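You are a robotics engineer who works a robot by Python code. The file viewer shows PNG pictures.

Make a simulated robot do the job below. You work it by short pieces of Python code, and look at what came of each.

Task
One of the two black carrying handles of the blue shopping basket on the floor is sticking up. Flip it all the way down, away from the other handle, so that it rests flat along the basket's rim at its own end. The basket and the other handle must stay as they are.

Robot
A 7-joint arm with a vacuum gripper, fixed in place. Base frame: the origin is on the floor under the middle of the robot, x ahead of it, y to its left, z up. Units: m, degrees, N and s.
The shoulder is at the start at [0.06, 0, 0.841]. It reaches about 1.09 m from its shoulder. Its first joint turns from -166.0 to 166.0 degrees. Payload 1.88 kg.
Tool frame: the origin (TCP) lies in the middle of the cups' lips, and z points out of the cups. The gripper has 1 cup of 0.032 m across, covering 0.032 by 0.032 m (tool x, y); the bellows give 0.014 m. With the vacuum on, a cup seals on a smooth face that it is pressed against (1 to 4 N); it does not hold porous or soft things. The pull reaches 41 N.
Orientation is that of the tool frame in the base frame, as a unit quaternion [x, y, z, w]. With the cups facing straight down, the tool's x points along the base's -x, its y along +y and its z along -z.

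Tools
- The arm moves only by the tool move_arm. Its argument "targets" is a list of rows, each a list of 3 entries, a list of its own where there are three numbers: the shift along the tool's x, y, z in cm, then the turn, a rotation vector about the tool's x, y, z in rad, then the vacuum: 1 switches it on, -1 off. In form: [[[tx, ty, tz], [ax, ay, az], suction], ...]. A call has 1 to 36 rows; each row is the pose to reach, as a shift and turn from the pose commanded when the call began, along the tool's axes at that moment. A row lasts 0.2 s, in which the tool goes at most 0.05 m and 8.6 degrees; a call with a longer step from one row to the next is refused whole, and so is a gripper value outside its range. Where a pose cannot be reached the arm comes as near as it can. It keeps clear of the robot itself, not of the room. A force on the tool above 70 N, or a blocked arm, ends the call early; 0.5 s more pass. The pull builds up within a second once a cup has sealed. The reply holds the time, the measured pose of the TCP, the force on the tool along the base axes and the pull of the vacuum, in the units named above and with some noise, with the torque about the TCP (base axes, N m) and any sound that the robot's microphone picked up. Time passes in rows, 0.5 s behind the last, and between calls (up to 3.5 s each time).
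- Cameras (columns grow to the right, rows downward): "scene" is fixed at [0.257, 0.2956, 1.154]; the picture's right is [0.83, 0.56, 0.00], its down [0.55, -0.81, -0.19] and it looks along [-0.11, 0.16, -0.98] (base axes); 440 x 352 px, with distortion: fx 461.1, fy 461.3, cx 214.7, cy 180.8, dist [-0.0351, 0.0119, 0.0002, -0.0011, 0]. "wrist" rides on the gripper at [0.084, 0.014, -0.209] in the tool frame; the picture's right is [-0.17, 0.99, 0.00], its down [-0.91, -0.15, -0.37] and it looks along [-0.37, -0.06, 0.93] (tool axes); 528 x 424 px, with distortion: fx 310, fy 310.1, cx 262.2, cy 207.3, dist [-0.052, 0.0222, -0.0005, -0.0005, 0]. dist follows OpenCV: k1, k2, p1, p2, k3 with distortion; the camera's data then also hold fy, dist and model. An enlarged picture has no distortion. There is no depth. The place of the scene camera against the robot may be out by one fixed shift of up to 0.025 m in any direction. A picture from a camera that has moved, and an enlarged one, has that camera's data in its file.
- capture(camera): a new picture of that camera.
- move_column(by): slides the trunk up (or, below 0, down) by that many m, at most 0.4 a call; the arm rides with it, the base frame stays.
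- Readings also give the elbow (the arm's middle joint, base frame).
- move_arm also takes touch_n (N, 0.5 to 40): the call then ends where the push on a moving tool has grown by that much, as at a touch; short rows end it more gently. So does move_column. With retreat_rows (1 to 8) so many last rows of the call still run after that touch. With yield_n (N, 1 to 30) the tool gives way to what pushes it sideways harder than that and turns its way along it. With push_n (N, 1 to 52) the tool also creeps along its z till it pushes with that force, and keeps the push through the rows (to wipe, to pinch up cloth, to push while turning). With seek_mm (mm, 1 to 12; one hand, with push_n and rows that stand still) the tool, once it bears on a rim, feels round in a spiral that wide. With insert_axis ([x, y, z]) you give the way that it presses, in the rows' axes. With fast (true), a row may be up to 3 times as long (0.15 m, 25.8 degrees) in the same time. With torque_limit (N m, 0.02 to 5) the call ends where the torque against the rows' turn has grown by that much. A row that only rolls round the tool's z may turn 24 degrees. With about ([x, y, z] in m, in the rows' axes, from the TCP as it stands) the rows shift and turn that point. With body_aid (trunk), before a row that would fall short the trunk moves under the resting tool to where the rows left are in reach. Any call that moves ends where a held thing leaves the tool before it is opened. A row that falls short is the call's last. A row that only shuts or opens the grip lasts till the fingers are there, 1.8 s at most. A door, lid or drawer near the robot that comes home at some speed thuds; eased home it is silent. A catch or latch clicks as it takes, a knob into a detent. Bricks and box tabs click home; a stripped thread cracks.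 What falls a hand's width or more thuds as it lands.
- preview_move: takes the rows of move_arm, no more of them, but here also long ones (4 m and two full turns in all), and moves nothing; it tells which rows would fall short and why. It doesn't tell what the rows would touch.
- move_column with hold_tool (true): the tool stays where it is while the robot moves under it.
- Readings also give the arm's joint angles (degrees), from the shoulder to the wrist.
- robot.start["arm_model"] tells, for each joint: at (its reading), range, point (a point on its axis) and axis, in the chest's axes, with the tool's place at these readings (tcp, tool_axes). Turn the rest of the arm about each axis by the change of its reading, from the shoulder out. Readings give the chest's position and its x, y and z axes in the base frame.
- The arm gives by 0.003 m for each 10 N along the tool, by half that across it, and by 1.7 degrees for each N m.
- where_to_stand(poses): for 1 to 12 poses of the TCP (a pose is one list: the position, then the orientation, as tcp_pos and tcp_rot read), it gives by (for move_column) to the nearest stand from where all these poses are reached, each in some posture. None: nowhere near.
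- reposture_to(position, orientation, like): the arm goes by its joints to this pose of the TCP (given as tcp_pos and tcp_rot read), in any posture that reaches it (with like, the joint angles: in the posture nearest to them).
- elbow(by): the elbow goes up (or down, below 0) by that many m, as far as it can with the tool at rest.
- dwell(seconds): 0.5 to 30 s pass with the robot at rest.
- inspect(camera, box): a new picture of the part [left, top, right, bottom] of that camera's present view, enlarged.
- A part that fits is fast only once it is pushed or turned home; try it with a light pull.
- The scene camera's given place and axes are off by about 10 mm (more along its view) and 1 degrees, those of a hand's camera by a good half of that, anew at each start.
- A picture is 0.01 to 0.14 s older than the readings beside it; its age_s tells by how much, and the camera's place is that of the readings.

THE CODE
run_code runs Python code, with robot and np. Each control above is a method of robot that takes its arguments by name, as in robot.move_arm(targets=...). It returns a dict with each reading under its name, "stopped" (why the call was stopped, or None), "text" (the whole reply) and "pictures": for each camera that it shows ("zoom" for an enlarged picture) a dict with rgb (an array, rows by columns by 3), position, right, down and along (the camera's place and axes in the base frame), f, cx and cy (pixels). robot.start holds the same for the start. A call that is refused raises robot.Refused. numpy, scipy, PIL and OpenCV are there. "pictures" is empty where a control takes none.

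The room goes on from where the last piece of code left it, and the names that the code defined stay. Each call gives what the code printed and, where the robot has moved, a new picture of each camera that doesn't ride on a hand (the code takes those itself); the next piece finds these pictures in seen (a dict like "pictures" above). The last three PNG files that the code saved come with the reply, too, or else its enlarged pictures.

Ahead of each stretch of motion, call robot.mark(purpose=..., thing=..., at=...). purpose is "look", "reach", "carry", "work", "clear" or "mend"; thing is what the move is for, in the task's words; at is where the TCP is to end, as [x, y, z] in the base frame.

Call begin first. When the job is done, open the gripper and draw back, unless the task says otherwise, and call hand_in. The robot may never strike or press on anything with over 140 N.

Request:
begin()

```text
The code runs in /workdir/runs/start0.
t: 0.0
tcp_pos: [0.1818, 0.4835, 0.5849]
tcp_rot: [0.0, 1.0, -0.001, 0.0]
wrist_force: [0.2, 0.1, 0.5]
wrist_torque: [-0.01, 0.01, 0.01]
pull: 0.1
joint angles: [-75.9, 12.4, 32.5, 92.6, -13.0, 49.4, 62.9]
elbow: [0.1106, 0.2059, 1.1481]
trunk travel left (down, up): [-0.284, 0.306]
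chest position: [-0.001, 0.0023, 0.8404]
chest axes: [[1.0, 0.0, 0.0002], [0.0, 1.0, -0.0013], [-0.0002, 0.0013, 1.0]]
at 0 s; pictures: scene
```

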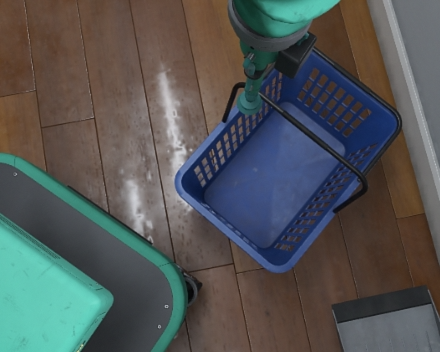

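```python
import json
from PIL import Image
print({k:(v if k not in('pictures','text') else None) for k,v in robot.start.items()})
s=robot.capture(camera='scene'); w=robot.capture(camera='wrist')
def cam(p): return {k:v for k,v in p.items() if k!='rgb'}
print(cam(s['pictures']['scene'])); print(cam(w['pictures']['wrist']))
z=robot.inspect(camera='scene',box=[160,30,420,290])
print(cam(z['pictures']['zoom']), z['pictures']['zoom']['rgb'].shape)
Image.fromarray(w['pictures']['wrist']['rgb']).resize((1056,848),Image.LANCZOS).save('w0.png')
Image.fromarray(z['pictures']['zoom']['rgb']).save('z0.png')
S0=s['pictures']['scene'];W0=w['pictures']['wrist'];Z0=z['pictures']['zoom']
```

```text
{'stopped': None, 'text': None, 't': 0.0, 'tcp_pos': [0.1818, 0.4835, 0.5849], 'tcp_rot': [0.0, 1.0, -0.001, 0.0], 'wrist_force': [0.2, 0.1, 0.5], 'wrist_torque': [-0.01, 0.01, 0.01], 'pull': 0.1, 'joint angles': [-75.9, 12.4, 32.5, 92.6, -13.0, 49.4, 62.9], 'elbow': [0.1106, 0.2059, 1.1481], 'trunk travel left (down, up)': [-0.284, 0.306], 'chest position': [-0.001, 0.0023, 0.8404], 'chest axes': [[1.0, 0.0, 0.0002], [0.0, 1.0, -0.0013], [-0.0002, 0.0013, 1.0]], 'pictures': None, 'arm_model': {'at': [-75.86, 12.36, 32.53, 92.64, -12.96, 49.44, 62.9], 'range': [[-164.0, 164.0], [-84.0, 118.0], [-26.0, 95.0], [2.0, 147.0], [-164.0, 164.0], [-164.0, 164.0], [-172.0, 172.0]], 'point': [[0.0601, -0.0008, -0.1724], [0.0602, -0.0011, 0.0006], [0.0706, 0.0398, 0.1943], [0.1116, 0.2025, 0.3071], [0.1389, 0.311, 0.2436], [0.1817, 0.4816, 0.052], [0.1817, 0.4817, -0.018]], 'axis': [[-0.0002, 0.0013, -1.0], [-0.9697, 0.2442, 0.0005], [-0.9697, 0.2442, 0.0005], [-0.9697, 0.2442, 0.0005], [0.1648, 0.6557, -0.7368], [-0.7709, 0.3953, -0.4994], [-0.0002, 0.0015, -1.0]], 'slides': [False, False, False, False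, False, False, False], 'tcp': [0.1817, 0.482, -0.254], 'tool_axes': [[-1.0, 0.0001, 0.0002], [0.0001, 1.0, 0.0015], [-0.0002, 0.0015, -1.0]]}}
{'position': array([0.257 , 0.2956, 1.154 ]), 'right': array([0.8283, 0.5603, 0.    ]), 'down': array([ 0.5497, -0.8125, -0.194 ]), 'along': array([-0.1087,  0.1607, -0.981 ]), 'f': 461.1, 'cx': 214.7, 'cy': 180.8, 'fy': 461.3, 'dist': array([-0.0351,  0.0119,  0.0002, -0.0011,  0.    ]), 'model': 'radial', 'age_s': 0.04}
{'position': array([0.0981, 0.4991, 0.7936]), 'right': array([ 1.648e-01,  9.864e-01, -3.000e-04]), 'down': array([ 0.9148, -0.1527,  0.374 ]), 'along': array([ 0.3689, -0.0618, -0.9275]), 'f': 310.0, 'cx': 262.2, 'cy': 207.3, 'fy': 310.1, 'dist': array([-0.052 ,  0.0222, -0.0005, -0.0005,  0.    ]), 'model': 'radial', 'age_s': 0.031}
{'position': array([0.257 , 0.2956, 1.154 ]), 'right': array([0.8283, 0.5603, 0.    ]), 'down': array([ 0.5497, -0.8125, -0.194 ]), 'along': array([-0.1087,  0.1607, -0.981 ]), 'f': 615.8, 'cx': 130.6, 'cy': 203.5, 'age_s': 0.04} (351, 440, 3)
at 0 s; pictures: w0.png, z0.png
```

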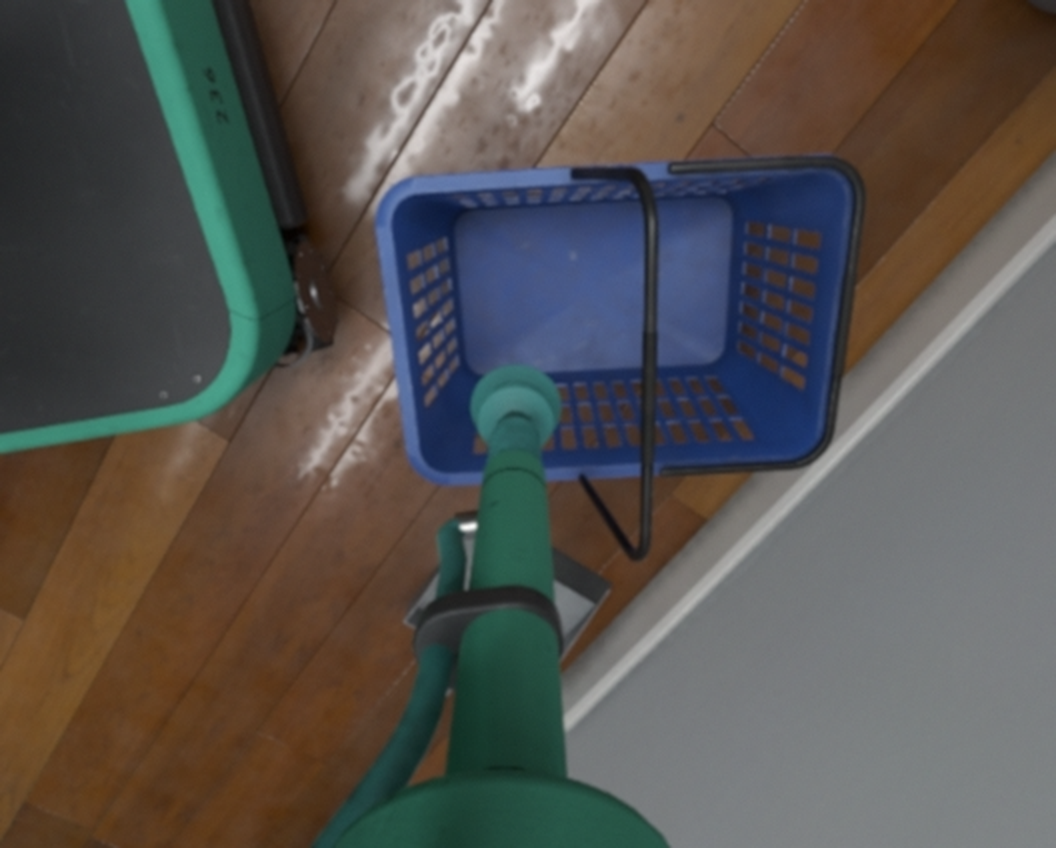

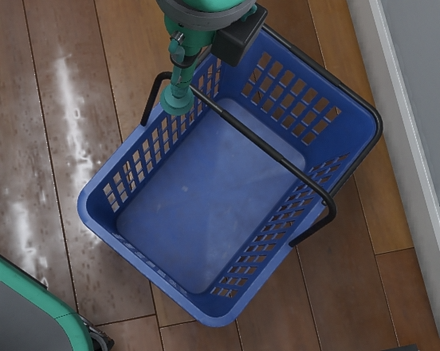

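```python
Z={}
def zoom(name,camera,box,scale=2):
    p=robot.inspect(camera=camera,box=box)['pictures']['zoom']; Z[name]=p
    im=Image.fromarray(p['rgb']); im=im.resize((im.width*scale,im.height*scale),Image.LANCZOS); im.save(name+'.png'); print(name,cam(p),p['rgb'].shape)
zoom('sa','scene',[310,150,400,222])
zoom('sb','scene',[195,65,285,137])
zoom('sc','scene',[165,160,315,280])
```

```text
sa {'position': array([0.257 , 0.2956, 1.154 ]), 'right': array([0.8283, 0.5603, 0.    ]), 'down': array([ 0.5497, -0.8125, -0.194 ]), 'along': array([-0.1087,  0.1607, -0.981 ]), 'f': 2226.3, 'cx': -461.1, 'cy': 149.9, 'age_s': 0.04} (351, 440, 3)
sb {'position': array([0.257 , 0.2956, 1.154 ]), 'right': array([0.8283, 0.5603, 0.    ]), 'down': array([ 0.5497, -0.8125, -0.194 ]), 'along': array([-0.1087,  0.1607, -0.981 ]), 'f': 2235.7, 'cx': 96.6, 'cy': 563.1, 'age_s': 0.04} (351, 440, 3)
sc {'position': array([0.257 , 0.2956, 1.154 ]), 'right': array([0.8283, 0.5603, 0.    ]), 'down': array([ 0.5497, -0.8125, -0.194 ]), 'along': array([-0.1087,  0.1607, -0.981 ]), 'f': 1343.9, 'cx': 145.7, 'cy': 60.6, 'age_s': 0.04} (351, 440, 3)
at 0 s; pictures: sa.png, sb.png, sc.png
```

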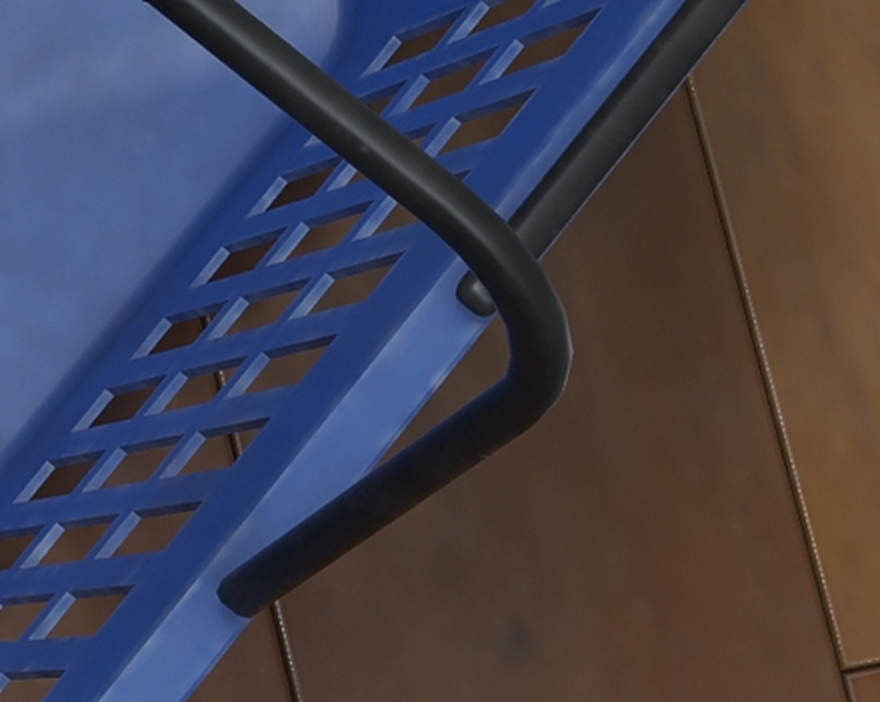

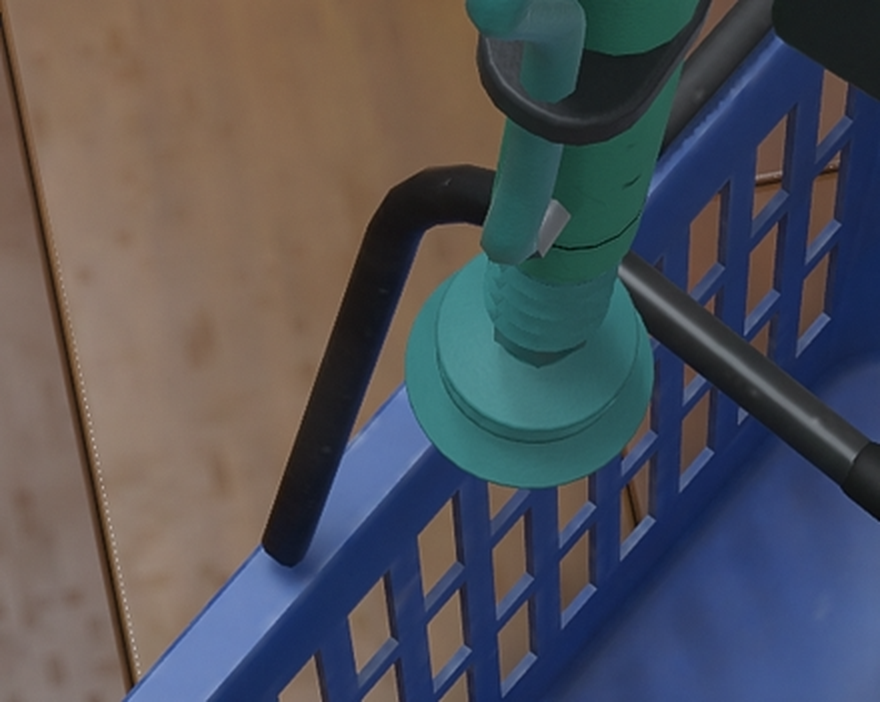

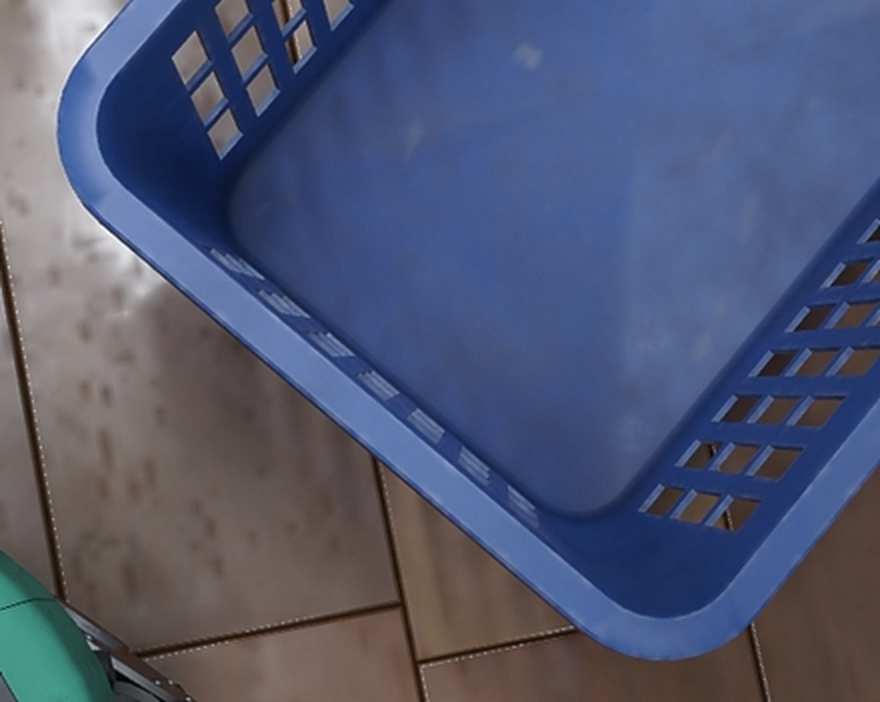

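```python
zoom('wa','wrist',[265,55,375,143])
zoom('wb','wrist',[265,210,375,298])
zoom('wc','wrist',[175,65,450,285])
```

```text
wa {'position': array([0.0981, 0.4991, 0.7936]), 'right': array([ 1.648e-01,  9.864e-01, -3.000e-04]), 'down': array([ 0.9148, -0.1527,  0.374 ]), 'along': array([ 0.3689, -0.0618, -0.9275]), 'f': 1458.1, 'cx': -12.6, 'cy': 727.9, 'age_s': 0.031} (425, 528, 3)
wb {'position': array([0.0981, 0.4991, 0.7936]), 'right': array([ 1.648e-01,  9.864e-01, -3.000e-04]), 'down': array([ 0.9148, -0.1527,  0.374 ]), 'along': array([ 0.3689, -0.0618, -0.9275]), 'f': 1470.4, 'cx': -13.5, 'cy': -11.6, 'age_s': 0.031} (425, 528, 3)
wc {'position': array([0.0981, 0.4991, 0.7936]), 'right': array([ 1.648e-01,  9.864e-01, -3.000e-04]), 'down': array([ 0.9148, -0.1527,  0.374 ]), 'along': array([ 0.3689, -0.0618, -0.9275]), 'f': 583.1, 'cx': 165.9, 'cy': 274.7, 'age_s': 0.031} (425, 528, 3)
at 0 s; pictures: wa.png, wb.png, wc.png
```

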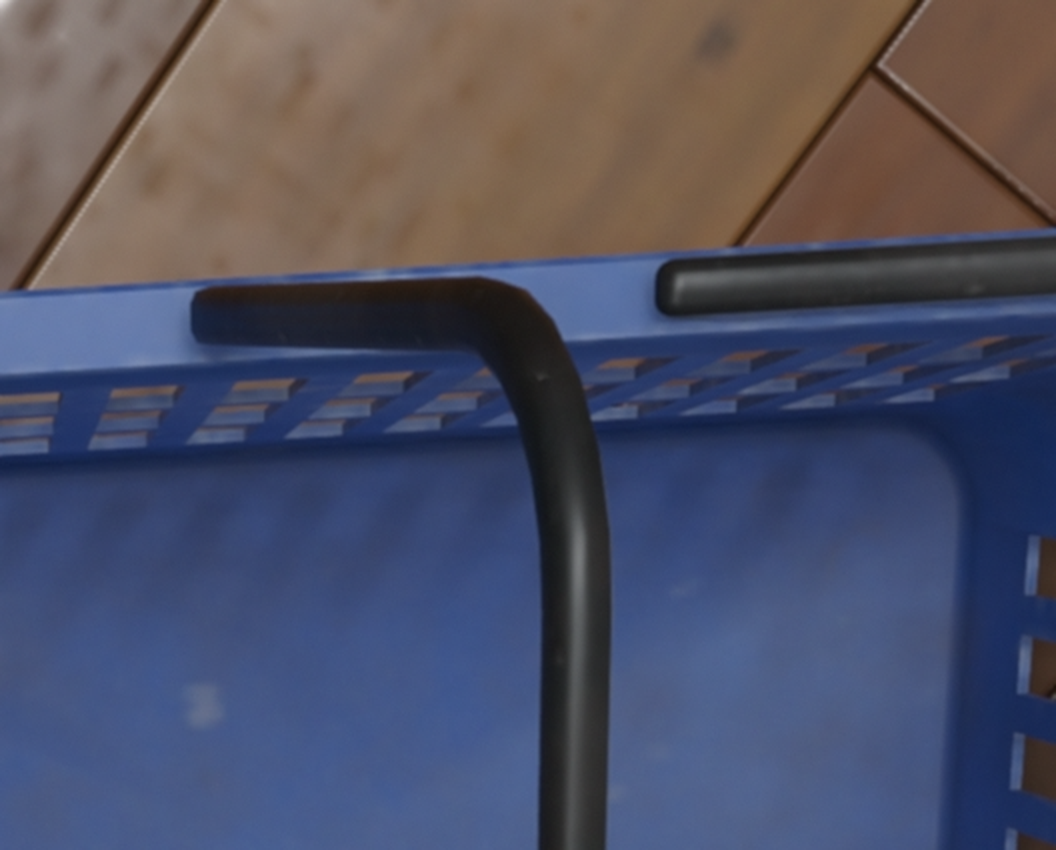

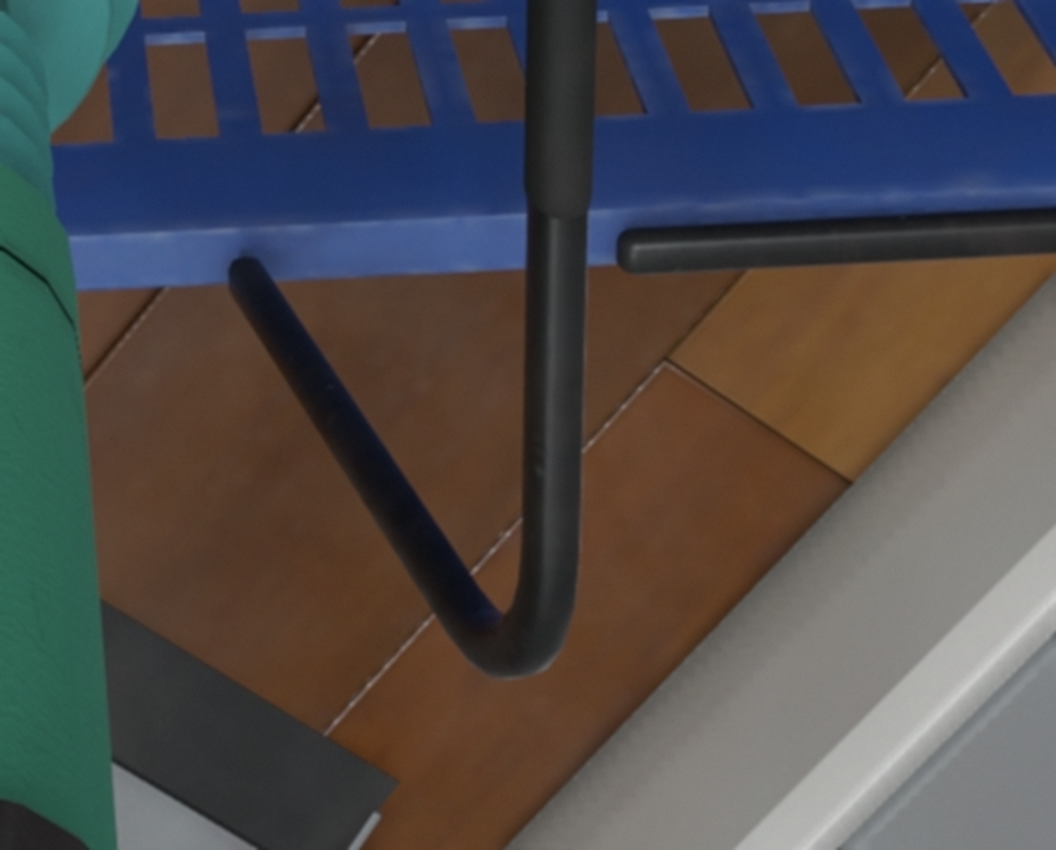

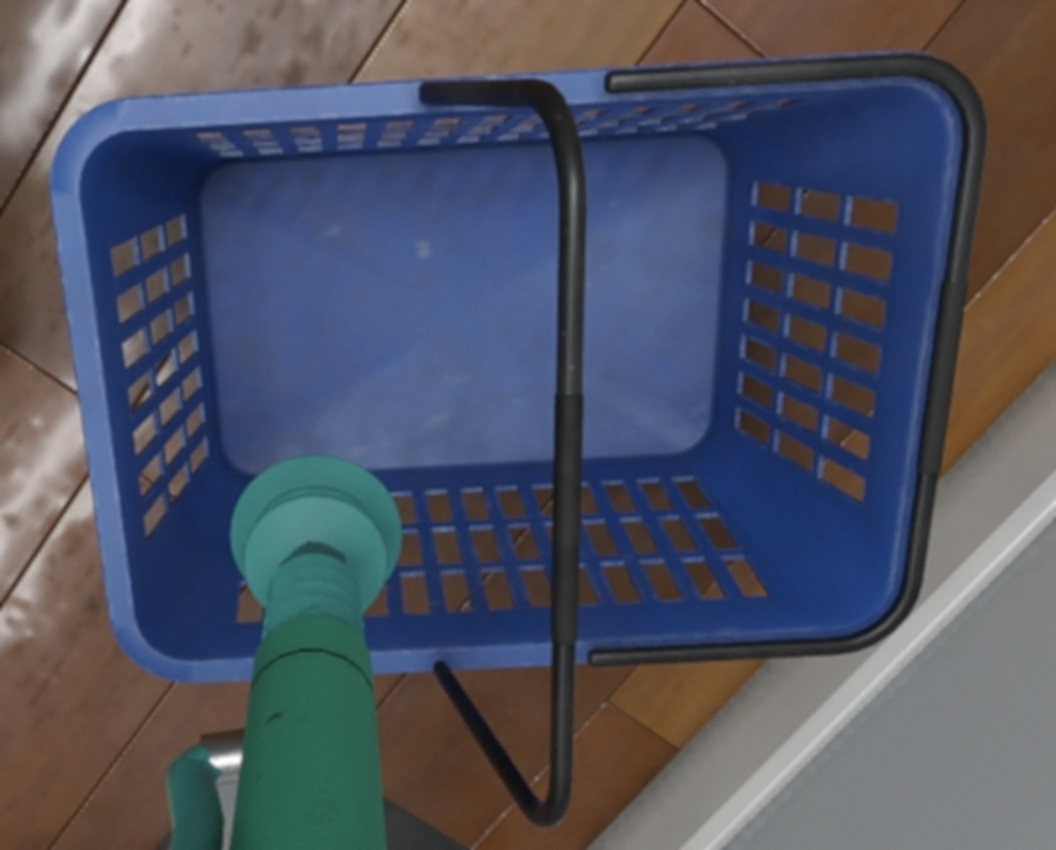

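```python
def ray(p,u,v,scale=2):
    u=(u+0.5)/scale-0.5; v=(v+0.5)/scale-0.5
    d=p['along']+p['right']*(u-p['cx'])/p['f']+p['down']*(v-p['cy'])/p['f']
    return np.array(p['position']),d/np.linalg.norm(d)
def tri(*obs):
    A=np.zeros((3,3));b=np.zeros(3);R=[]
    for n,u,v in obs:
        o,d=ray(Z[n],u,v);M=np.eye(3)-np.outer(d,d);A+=M;b+=M@o;R.append((o,M))
    x=np.linalg.solve(A,b);return x.round(4),[round(float(np.linalg.norm(M@(x-o))),4) for o,M in R]
print('pivot far',tri(('sa',238,595),('wb',245,272)))
print('pivot near',tri(('sb',285,548),('wa',205,315)))
print('other far',tri(('sa',476,295),('wb',630,250)))
print('spot',tri(('sc',527,56),('wa',203,705)))
print('grip end',tri(('sb',860,472),('wc',569,396)))
zoom('sd','scene',[270,100,360,172])
zoom('se','scene',[330,180,440,268])
zoom('sf','scene',[310,248,440,352])
```

```text
pivot far (array([0.3801, 0.513 , 0.2747]), [0.007, 0.007])
pivot near (array([0.1117, 0.5352, 0.3187]), [0.004, 0.004])
other far (array([0.3885, 0.5906, 0.2737]), [0.0082, 0.0082])
spot (array([0.2002, 0.5395, 0.1015]), [0.0048, 0.0048])
grip end (array([0.2044, 0.5625, 0.4381]), [0.0066, 0.0066])
sd {'position': array([0.257 , 0.2956, 1.154 ]), 'right': array([0.8283, 0.5603, 0.    ]), 'down': array([ 0.5497, -0.8125, -0.194 ]), 'along': array([-0.1087,  0.1607, -0.981 ]), 'f': 2233.2, 'cx': -268.0, 'cy': 393.3, 'age_s': 0.04} (351, 440, 3)
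se {'position': array([0.257 , 0.2956, 1.154 ]), 'right': array([0.8283, 0.5603, 0.    ]), 'down': array([ 0.5497, -0.8125, -0.194 ]), 'along': array([-0.1087,  0.1607, -0.981 ]), 'f': 1809.7, 'cx': -454.0, 'cy': 4.2, 'age_s': 0.04} (351, 440, 3)
sf {'position': array([0.257 , 0.2956, 1.154 ]), 'right': array([0.8283, 0.5603, 0.    ]), 'down': array([ 0.5497, -0.8125, -0.194 ]), 'along': array([-0.1087,  0.1607, -0.981 ]), 'f': 1527.1, 'cx': -316.6, 'cy': -223.3, 'age_s': 0.04} (351, 440, 3)
at 0 s; pictures: sd.png, se.png, sf.png
```

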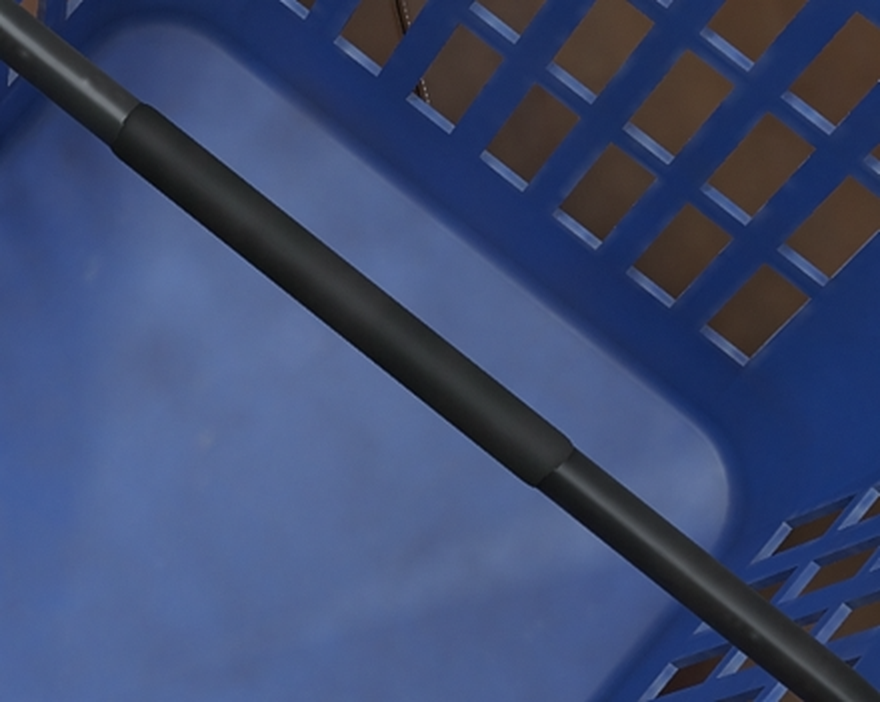

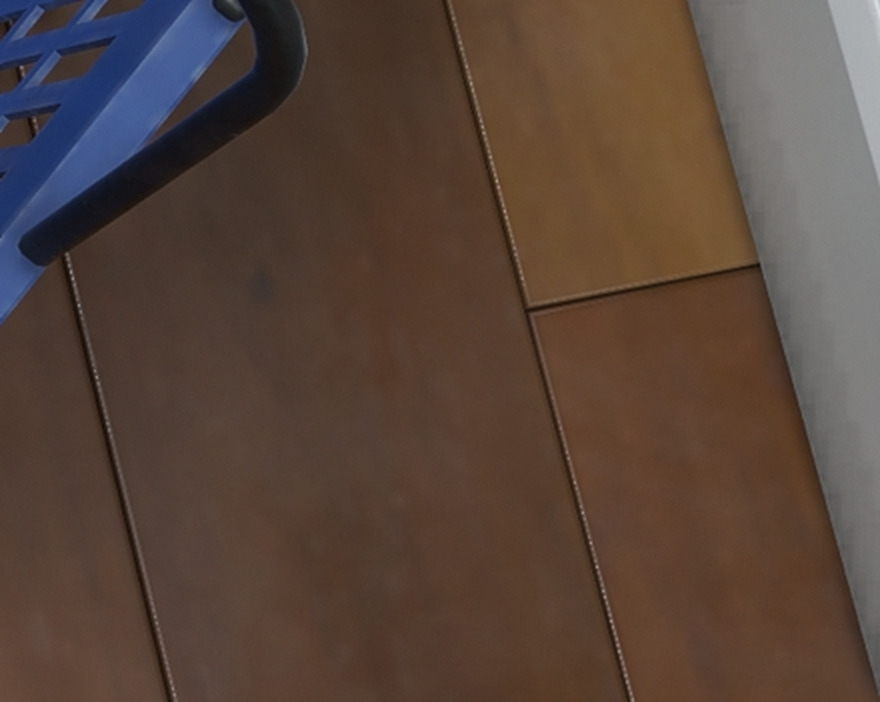

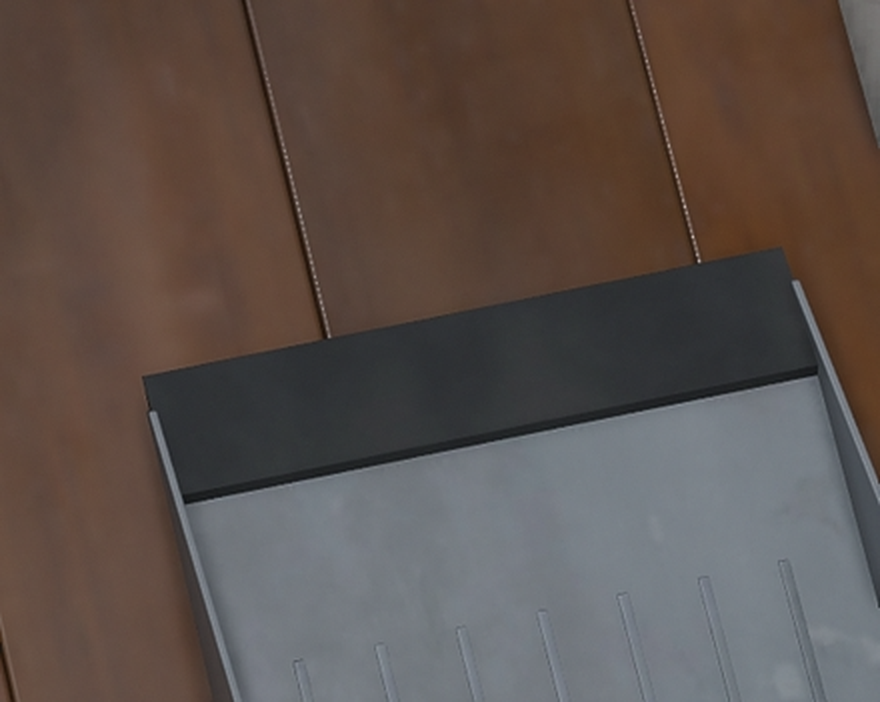

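```python
zoom('sg','scene',[100,0,260,128])
zoom('wd','wrist',[150,0,390,192])
zoom('we','wrist',[130,110,290,238])
```

```text
sg {'position': array([0.257 , 0.2956, 1.154 ]), 'right': array([0.8283, 0.5603, 0.    ]), 'down': array([ 0.5497, -0.8125, -0.194 ]), 'along': array([-0.1087,  0.1607, -0.981 ]), 'f': 1252.2, 'cx': 314.6, 'cy': 493.9, 'age_s': 0.04} (351, 440, 3)
wd {'position': array([0.0981, 0.4991, 0.7936]), 'right': array([ 1.648e-01,  9.864e-01, -3.000e-04]), 'down': array([ 0.9148, -0.1527,  0.374 ]), 'along': array([ 0.3689, -0.0618, -0.9275]), 'f': 666.1, 'cx': 246.3, 'cy': 456.9, 'age_s': 0.031} (425, 528, 3)
we {'position': array([0.0981, 0.4991, 0.7936]), 'right': array([ 1.648e-01,  9.864e-01, -3.000e-04]), 'down': array([ 0.9148, -0.1527,  0.374 ]), 'along': array([ 0.3689, -0.0618, -0.9275]), 'f': 1011.7, 'cx': 436.6, 'cy': 322.4, 'age_s': 0.031} (425, 528, 3)
at 0 s; pictures: sg.png, wd.png, we.png
```

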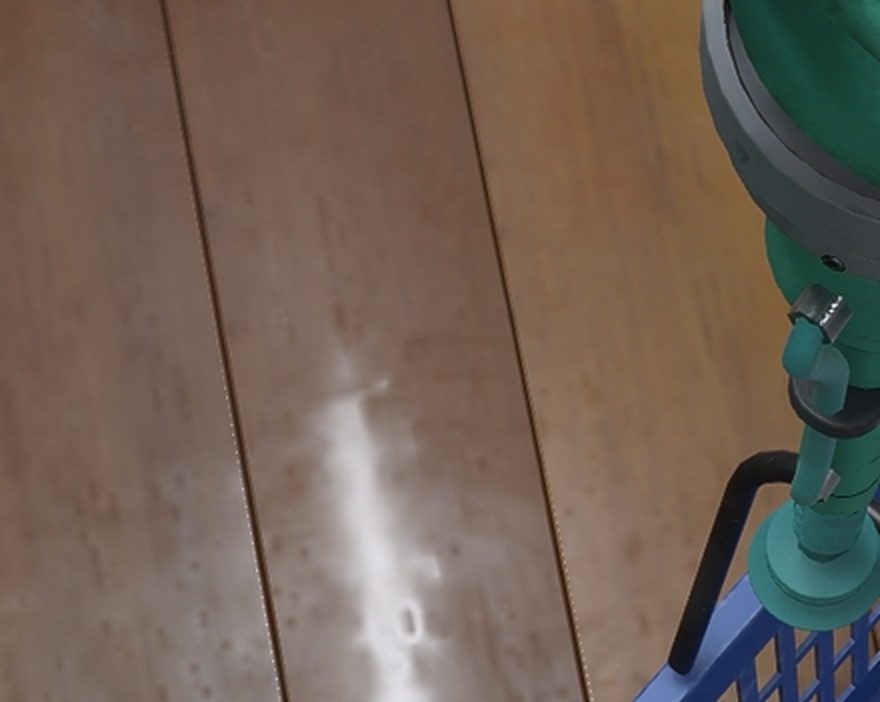

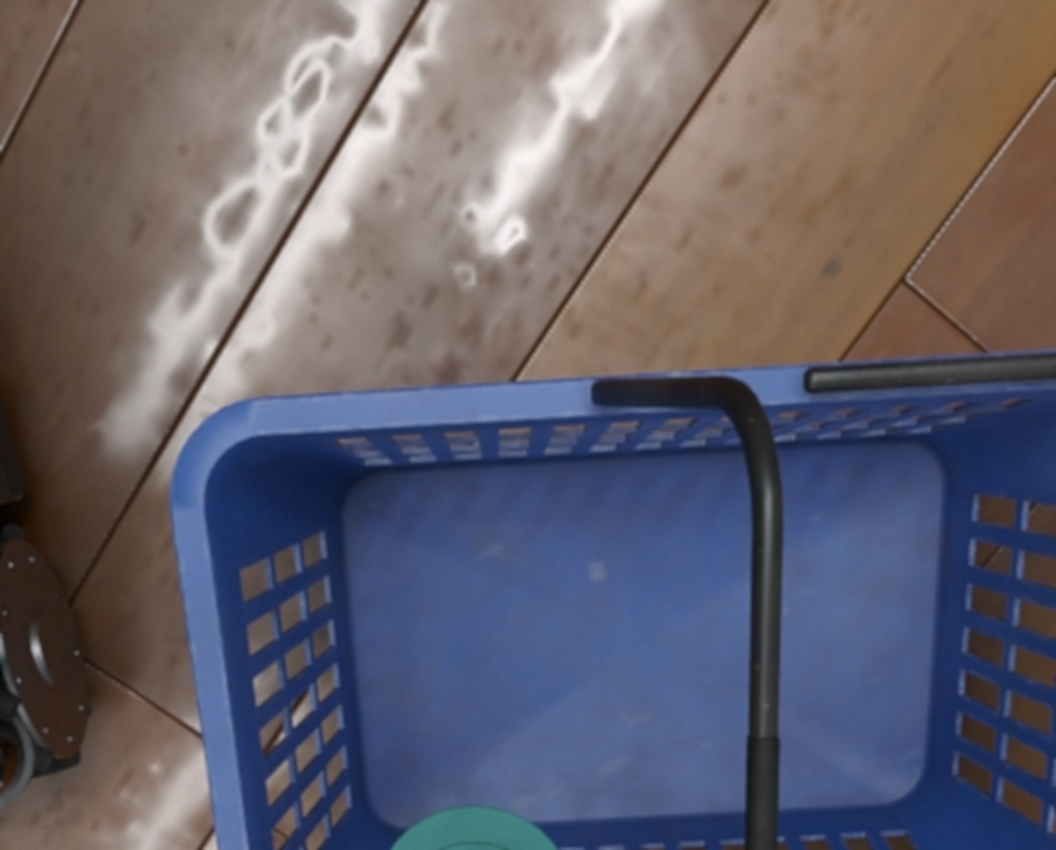

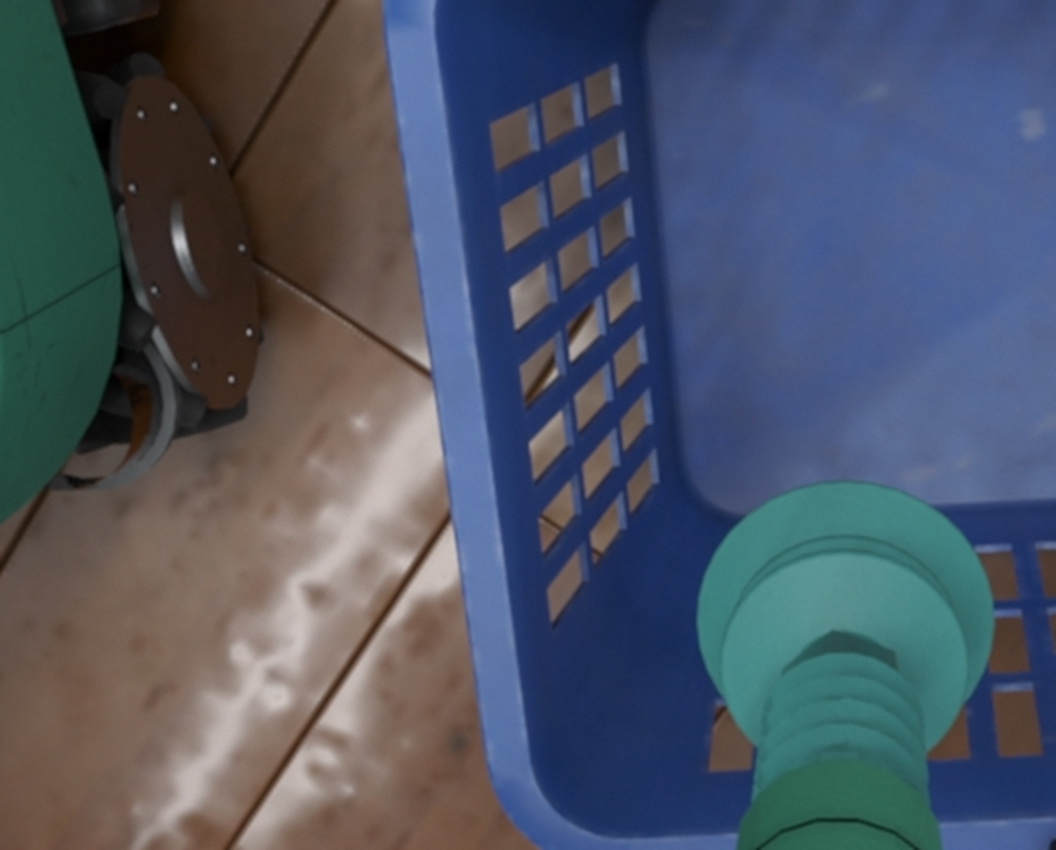

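```python
zoom('sh','scene',[280,40,420,152])
zoom('wf','wrist',[330,95,470,207])
zoom('wg','wrist',[215,170,305,242])
```

```text
sh {'position': array([0.257 , 0.2956, 1.154 ]), 'right': array([0.8283, 0.5603, 0.    ]), 'down': array([ 0.5497, -0.8125, -0.194 ]), 'along': array([-0.1087,  0.1607, -0.981 ]), 'f': 1425.5, 'cx': -202.0, 'cy': 439.6, 'age_s': 0.04} (351, 440, 3)
wf {'position': array([0.0981, 0.4991, 0.7936]), 'right': array([ 1.648e-01,  9.864e-01, -3.000e-04]), 'down': array([ 0.9148, -0.1527,  0.374 ]), 'along': array([ 0.3689, -0.0618, -0.9275]), 'f': 1129.3, 'cx': -247.9, 'cy': 422.1, 'age_s': 0.031} (425, 528, 3)
wg {'position': array([0.0981, 0.4991, 0.7936]), 'right': array([ 1.648e-01,  9.864e-01, -3.000e-04]), 'down': array([ 0.9148, -0.1527,  0.374 ]), 'along': array([ 0.3689, -0.0618, -0.9275]), 'f': 1815.1, 'cx': 276.9, 'cy': 219.9, 'age_s': 0.031} (425, 528, 3)
at 0 s; pictures: sh.png, wf.png, wg.png
```

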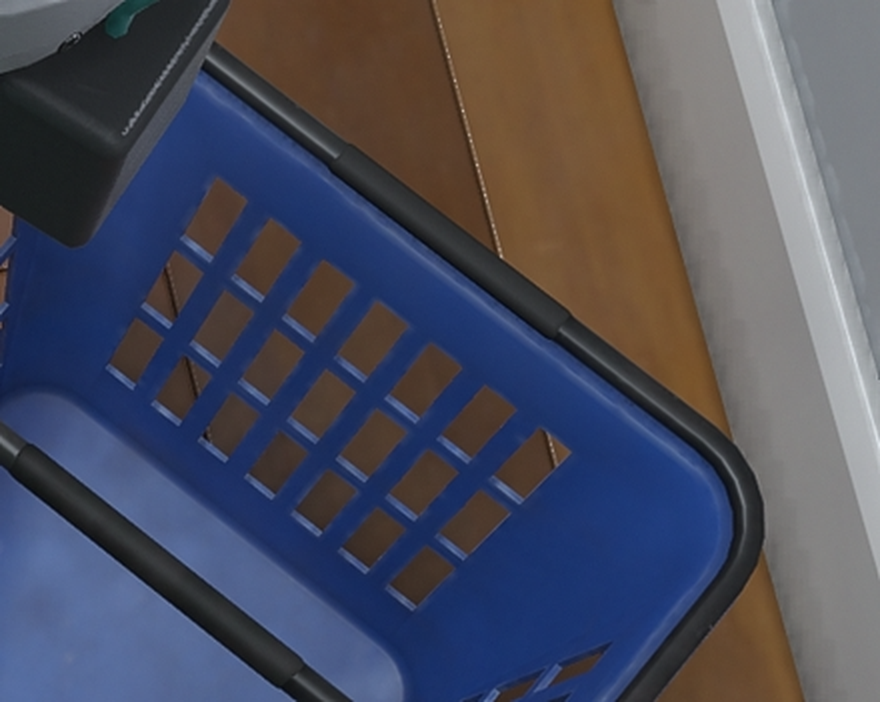

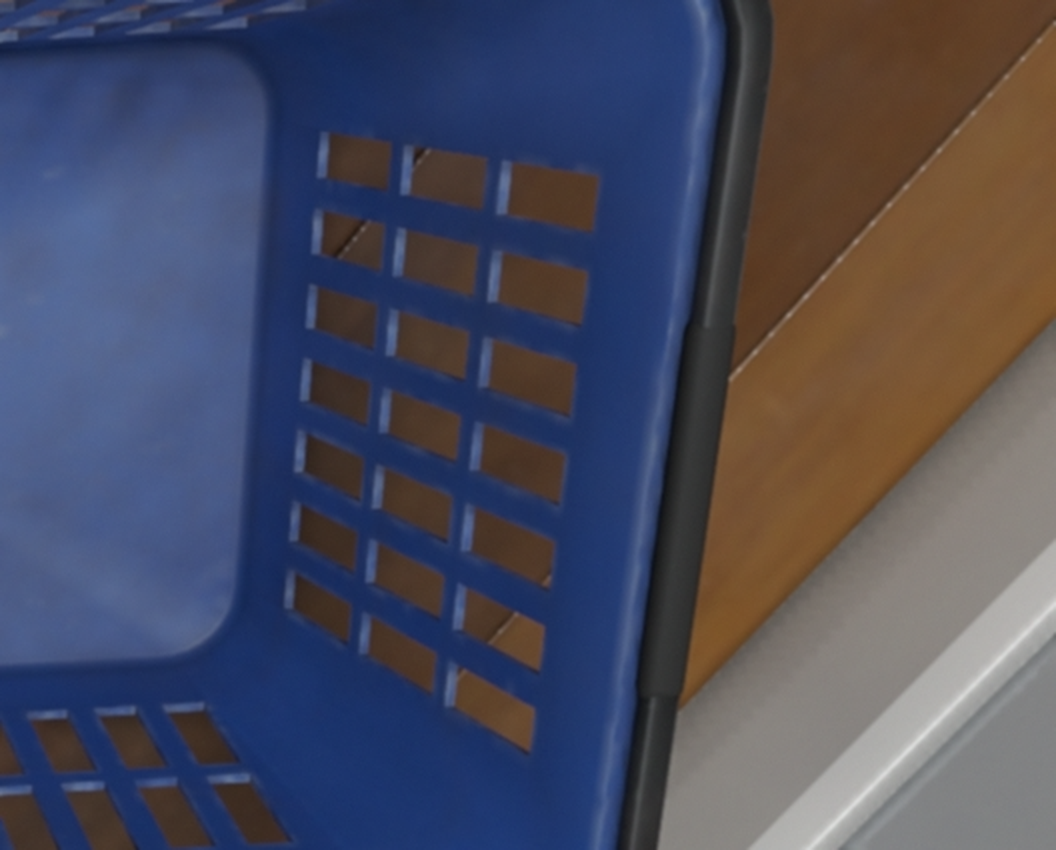

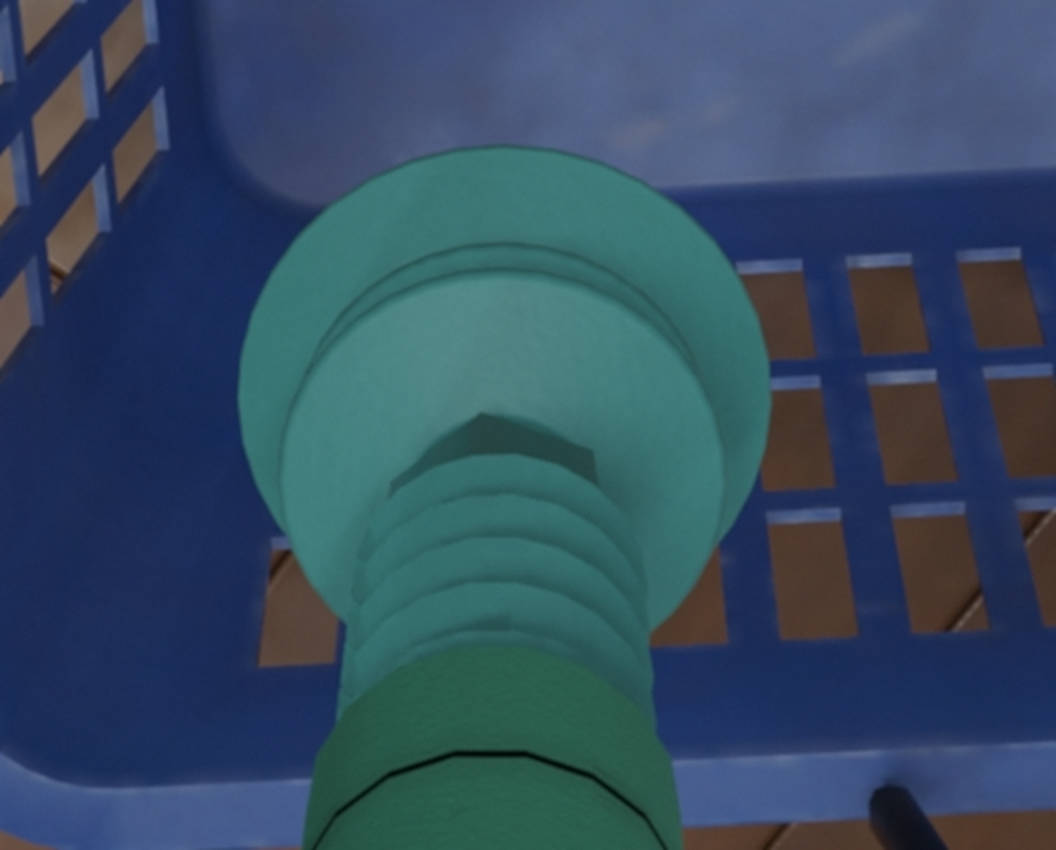

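```python
from scipy.optimize import least_squares
from scipy.spatial.transform import Rotation as Rot
names=['cx','cy','yaw','W','P','Hp','L','th','G','Q','E','Hh','A','B','sx','sy','sz','f1x','f1y','f2x','f2y','f3x','f3y']
x0=np.array([.25,.57,-.1,.145,.04,.24,.17,.2,.05,.08,.19,.18,.13,.15,.2,.54,.005,.6,.55,.7,.6,.75,.4]+[0]*12)
def proj(n,X,cs,cw):
    p=Z[n]; c=cs if n[0]=='s' else cw
    R=Rot.from_rotvec(c[3:]).as_matrix()
    d=X-(p['position']+c[:3])
    zc=d@(R@p['along'])
    return np.array([(p['cx']+p['f']*(d@(R@p['right']))/zc+.5)*2-.5,(p['cy']+p['f']*(d@(R@p['down']))/zc+.5)*2-.5]),zc
TCP0=np.array(robot.start['tcp_pos'])
def obs(x):
    m=dict(zip(names,x));g=lambda k:m[k]
    a=np.array([np.cos(m['yaw']),np.sin(m['yaw']),0]);b=np.array([-a[1],a[0],0]);c=np.array([m['cx'],m['cy'],0])
    B=lambda u,v,w:c+a*u+b*v+np.array([0,0,w])
    W,P,Hp,L,th,G,Q,E,Hh,A,Bb=[m[k] for k in 'W P Hp L th G Q E Hh A B'.split()]
    gy,gz=-P+L*np.sin(th),Hp+L*np.cos(th)
    return [(B(W,-P,Hp),[('sa',240,593,8),('wb',246,274,6)]),(B(-W,-P,Hp),[('sb',286,545,8),('wa',208,315,8)]),
     (B(W,P,Hp),[('sa',478,293,8),('wb',630,250,6)]),(B(-W,P,Hp),[('wa',672,288,8)]),
     (B(-G,gy,gz),[('sd',130,130,3),('wc',569,396,2)]),(B(G,gy,gz),[('sd',555,467,3),('wb',557,203,4)]),
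     (B(-G,P+L,Hp),[('sh',341,160,3),('wf',712,326,4)]),(B(G,P+L,Hp),[('sh',562,324,3),('wf',659,692,4)]),
     (B(-Q,E,Hh),[('sh',217,176,2),('wf',600,174,2)]),(B(Q,E,Hh),[('sh',572,453,2),('wf',530,754,2)]),
     (B(-Q,-E,Hh),[('we',489,123,2)]),(B(Q,-E,Hh),[('we',553,627,2)]),
     (B(A,-Bb,Hh),[('sc',735,532,2),('wg',259,667,2)]),(B(A,Bb,Hh),[('sh',612,643,2),('wc',767,597,2)]),(B(-A,-Bb,Hh),[('sc',171,57,2)]),
     (np.array([m['sx'],m['sy'],m['sz']]),[('sc',527,56,3),('wa',203,705,4)]),
     (np.array([m['f1x'],m['f1y'],0]),[('se',529,309,3),('wb',665,362,3)]),
     (np.array([m['f2x'],m['f2y'],0]),[('se',760,265,3),('wb',852,483,3)]),
     (np.array([m['f3x'],m['f3y'],0.002]),[('sf',781,248,3),('wb',398,779,3)]),
     (TCP0,[('sb',530,368,4),('wg',505,392,8)])]
def res(x):
    cs,cw=x[-12:-6],x[-6:];r=[]
    for X,os_ in obs(x):
        for n,u,v,s in os_: r+=list((proj(n,X,cs,cw)[0]-[u,v])/s)
    r+=list(cs[:3]/.018)+list(cs[3:]/.017)+list(cw[:3]/.006)+list(cw[3:]/.01)+[(x[16]-.005)/.004]
    return np.array(r)
sol=least_squares(res,x0);X=sol.x
sd=np.sqrt(np.diag(np.linalg.inv(sol.jac.T@sol.jac)))
for n,v,s in zip(names+['c%d'%i for i in range(12)],X,sd): print(n,round(v,4),round(s,4))
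print(sol.cost,res(X).round(1))
print('cup radius px',[ (0.016*2*Z[n]['f']/proj(n,TCP0,X[-12:-6],X[-6:])[1]) for n in('sb','wg')])
```

```text
cx 0.2633 0.0012
cy 0.5666 0.0021
yaw -0.1103 0.0086
W 0.1435 0.0014
P 0.0408 0.0007
Hp 0.2384 0.0024
L 0.1666 0.0017
th 0.2048 0.0082
G 0.0469 0.0005
Q 0.0792 0.0007
E 0.197 0.0016
Hh 0.1925 0.0021
A 0.1319 0.0011
B 0.1512 0.0013
sx 0.2165 0.0015
sy 0.5459 0.0027
sz 0.005 0.0035
f1x 0.5815 0.0029
f1y 0.6408 0.0044
f2x 0.6353 0.0034
f2y 0.6951 0.0048
f3x 0.7227 0.0033
f3y 0.5416 0.0053
c0 -0.0026 0.0024
c1 -0.0087 0.0036
c2 -0.0065 0.0058
c3 -0.008 0.0045
c4 -0.0173 0.0019
c5 -0.0012 0.0086
c6 0.0034 0.0016
c7 -0.0008 0.0012
c8 0.0004 0.0031
c9 0.007 0.004
c10 -0.0032 0.0023
c11 0.0007 0.0085
11.539506474563646 [-0.6  0.5 -0.7  0.2 -0.2  0.5  0.1  0.4 -0.4  0.8 -0.7  0.9 -0.4  0.4
  0.2 -0.4 -0.  -0.1 -0.4  0.1 -0.1 -0.2 -0.1 -1.3  0.1  0.6 -0.6  0.7
  0.1  0.4  0.   0.3  0.3  0.2 -0.3 -0.3 -0.4 -0.5  0.3 -0.2 -0.5  1.2
  1.6  0.  -0.1 -0.9  0.8  0.   1.2 -1.4 -0.1 -0.6  0.1 -0.  -0.1 -0.1
  0.   0.8  0.6 -0.6 -0.2  0.1  0.2  0.1 -0.5 -0.4  0.   0.8 -0.2  0.1
  0.2  0.1 -0.1 -0.5 -0.4 -0.5 -1.  -0.1  0.6 -0.1  0.1  0.7 -0.3  0.1
  0. ]
cup radius px [np.float64(121.19632331003261), np.float64(258.7396147238658)]
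at 0 s; pictures: none, as the robot has not moved
```

```python
M=dict(zip(names,X))
def frame(M):
    a=np.array([np.cos(M['yaw']),np.sin(M['yaw']),0]);b=np.array([-a[1],a[0],0]);c=np.array([M['cx'],M['cy'],0]);return a,b,c
def Bw(u,v,w):
    a,b,c=frame(M);return c+a*u+b*v+np.array([0,0,w])
Rt=Rot.from_quat(robot.start['tcp_rot']).as_matrix()
def rows(pts,p0): return [[list(map(float,100*Rt.T@(p-p0))),[0,0,0],-1] for p in pts]
def resample(P,n,ease=True):
    P=np.array(P);s=np.r_[0,np.cumsum(np.linalg.norm(np.diff(P,axis=0),axis=1))]
    t=np.arange(1,n+1)/n
    if ease: t=0.7*(0.5-0.5*np.cos(np.pi*t))+0.3*t
    return np.array([[np.interp(q*s[-1],s,P[:,k]) for k in range(3)] for q in t])
gb,gz=-M['P']+M['L']*np.sin(M['th']),M['Hp']+M['L']*np.cos(M['th'])
pre=Bw(0,gb+0.036,gz-0.001)
c1=Bw(0,gb+0.042,gz+0.085)
t=np.linspace(0,1,100)[:,None]
app=resample((1-t)**2*TCP0+2*t*(1-t)*c1+t**2*pre,10)
def arcpt(phi):
    d=np.interp(phi,[-20,0,20,35,55,75,88],[.005,.005,.001,-.003,-.008,-.012,-.013])
    r=M['L']-d;p=np.radians(phi)
    return Bw(0,-M['P']-r*np.sin(p)+0.016,M['Hp']+r*np.cos(p))
arc=[arcpt(p) for p in np.linspace(-14,88,22)]
print(app.round(3),np.round(arc,3))
print(robot.preview_move(targets=rows(list(app)+arc,TCP0))['text'])
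```

```text
[[0.187 0.491 0.578]
 [0.196 0.504 0.567]
 [0.209 0.52  0.551]
 [0.222 0.539 0.531]
 [0.236 0.558 0.508]
 [0.249 0.575 0.482]
 [0.259 0.587 0.455]
 [0.264 0.594 0.431]
 [0.266 0.596 0.412]
 [0.267 0.596 0.401]] [[0.265 0.581 0.395]
 [0.263 0.568 0.398]
 [0.262 0.554 0.4  ]
 [0.26  0.54  0.4  ]
 [0.259 0.527 0.4  ]
 [0.257 0.513 0.399]
 [0.256 0.499 0.397]
 [0.254 0.486 0.394]
 [0.253 0.472 0.39 ]
 [0.251 0.459 0.385]
 [0.25  0.446 0.378]
 [0.249 0.434 0.37 ]
 [0.247 0.423 0.362]
 [0.246 0.412 0.352]
 [0.245 0.402 0.341]
 [0.244 0.393 0.329]
 [0.243 0.385 0.317]
 [0.242 0.378 0.303]
 [0.242 0.372 0.289]
 [0.241 0.368 0.275]
 [0.241 0.365 0.26 ]
 [0.241 0.364 0.245]]
every row is in reach
at 0 s; pictures: scene
```

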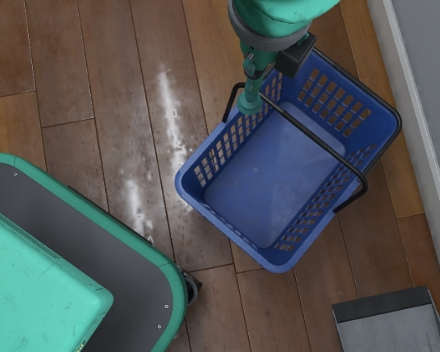

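```python
robot.mark(purpose='reach',thing='the black handle that is sticking up',at=[float(v) for v in pre])
r=robot.move_arm(targets=rows(app,TCP0));print(r['text'])
cmd=app[-1].copy();TCP1=np.array(r['tcp_pos'])
zoom('w1','wrist',[130,90,390,298])
zoom('s1','scene',[255,75,385,179])
```

```text
t: 3.1
tcp_pos: [0.2644, 0.5945, 0.4003]
tcp_rot: [0.0, 1.0, -0.001, 0.0]
wrist_force: [-0.5, -0.2, -0.4]
wrist_torque: [0.03, 0.0, -0.02]
pull: 0.1
joint angles: [-71.1, 49.0, 28.9, 62.0, -12.2, 46.7, 58.9]
elbow: [0.175, 0.3333, 0.9713]
joints allow a turn about the tool's z of: [110.0, -230.0]
trunk travel left (down, up): [-0.284, 0.306]
chest position: [-0.0008, 0.0026, 0.8404]
chest axes: [[1.0, 0.0, 0.0], [0.0, 1.0, -0.0016], [0.0, 0.0016, 1.0]]
w1 {'position': array([0.1818, 0.6091, 0.6088]), 'right': array([ 0.1661,  0.9861, -0.001 ]), 'down': array([ 0.9141, -0.1536,  0.3754]), 'along': array([ 0.37  , -0.0632, -0.9269]), 'f': 620.7, 'cx': 268.2, 'cy': 239.4, 'age_s': 0.027} (425, 528, 3)
s1 {'position': array([0.257 , 0.2956, 1.154 ]), 'right': array([0.8283, 0.5603, 0.    ]), 'down': array([ 0.5497, -0.8125, -0.194 ]), 'along': array([-0.1087,  0.1607, -0.981 ]), 'f': 1543.0, 'cx': -134.7, 'cy': 356.5, 'age_s': 0.069} (351, 440, 3)
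at 3 s; pictures: scene, w1.png, s1.png
```

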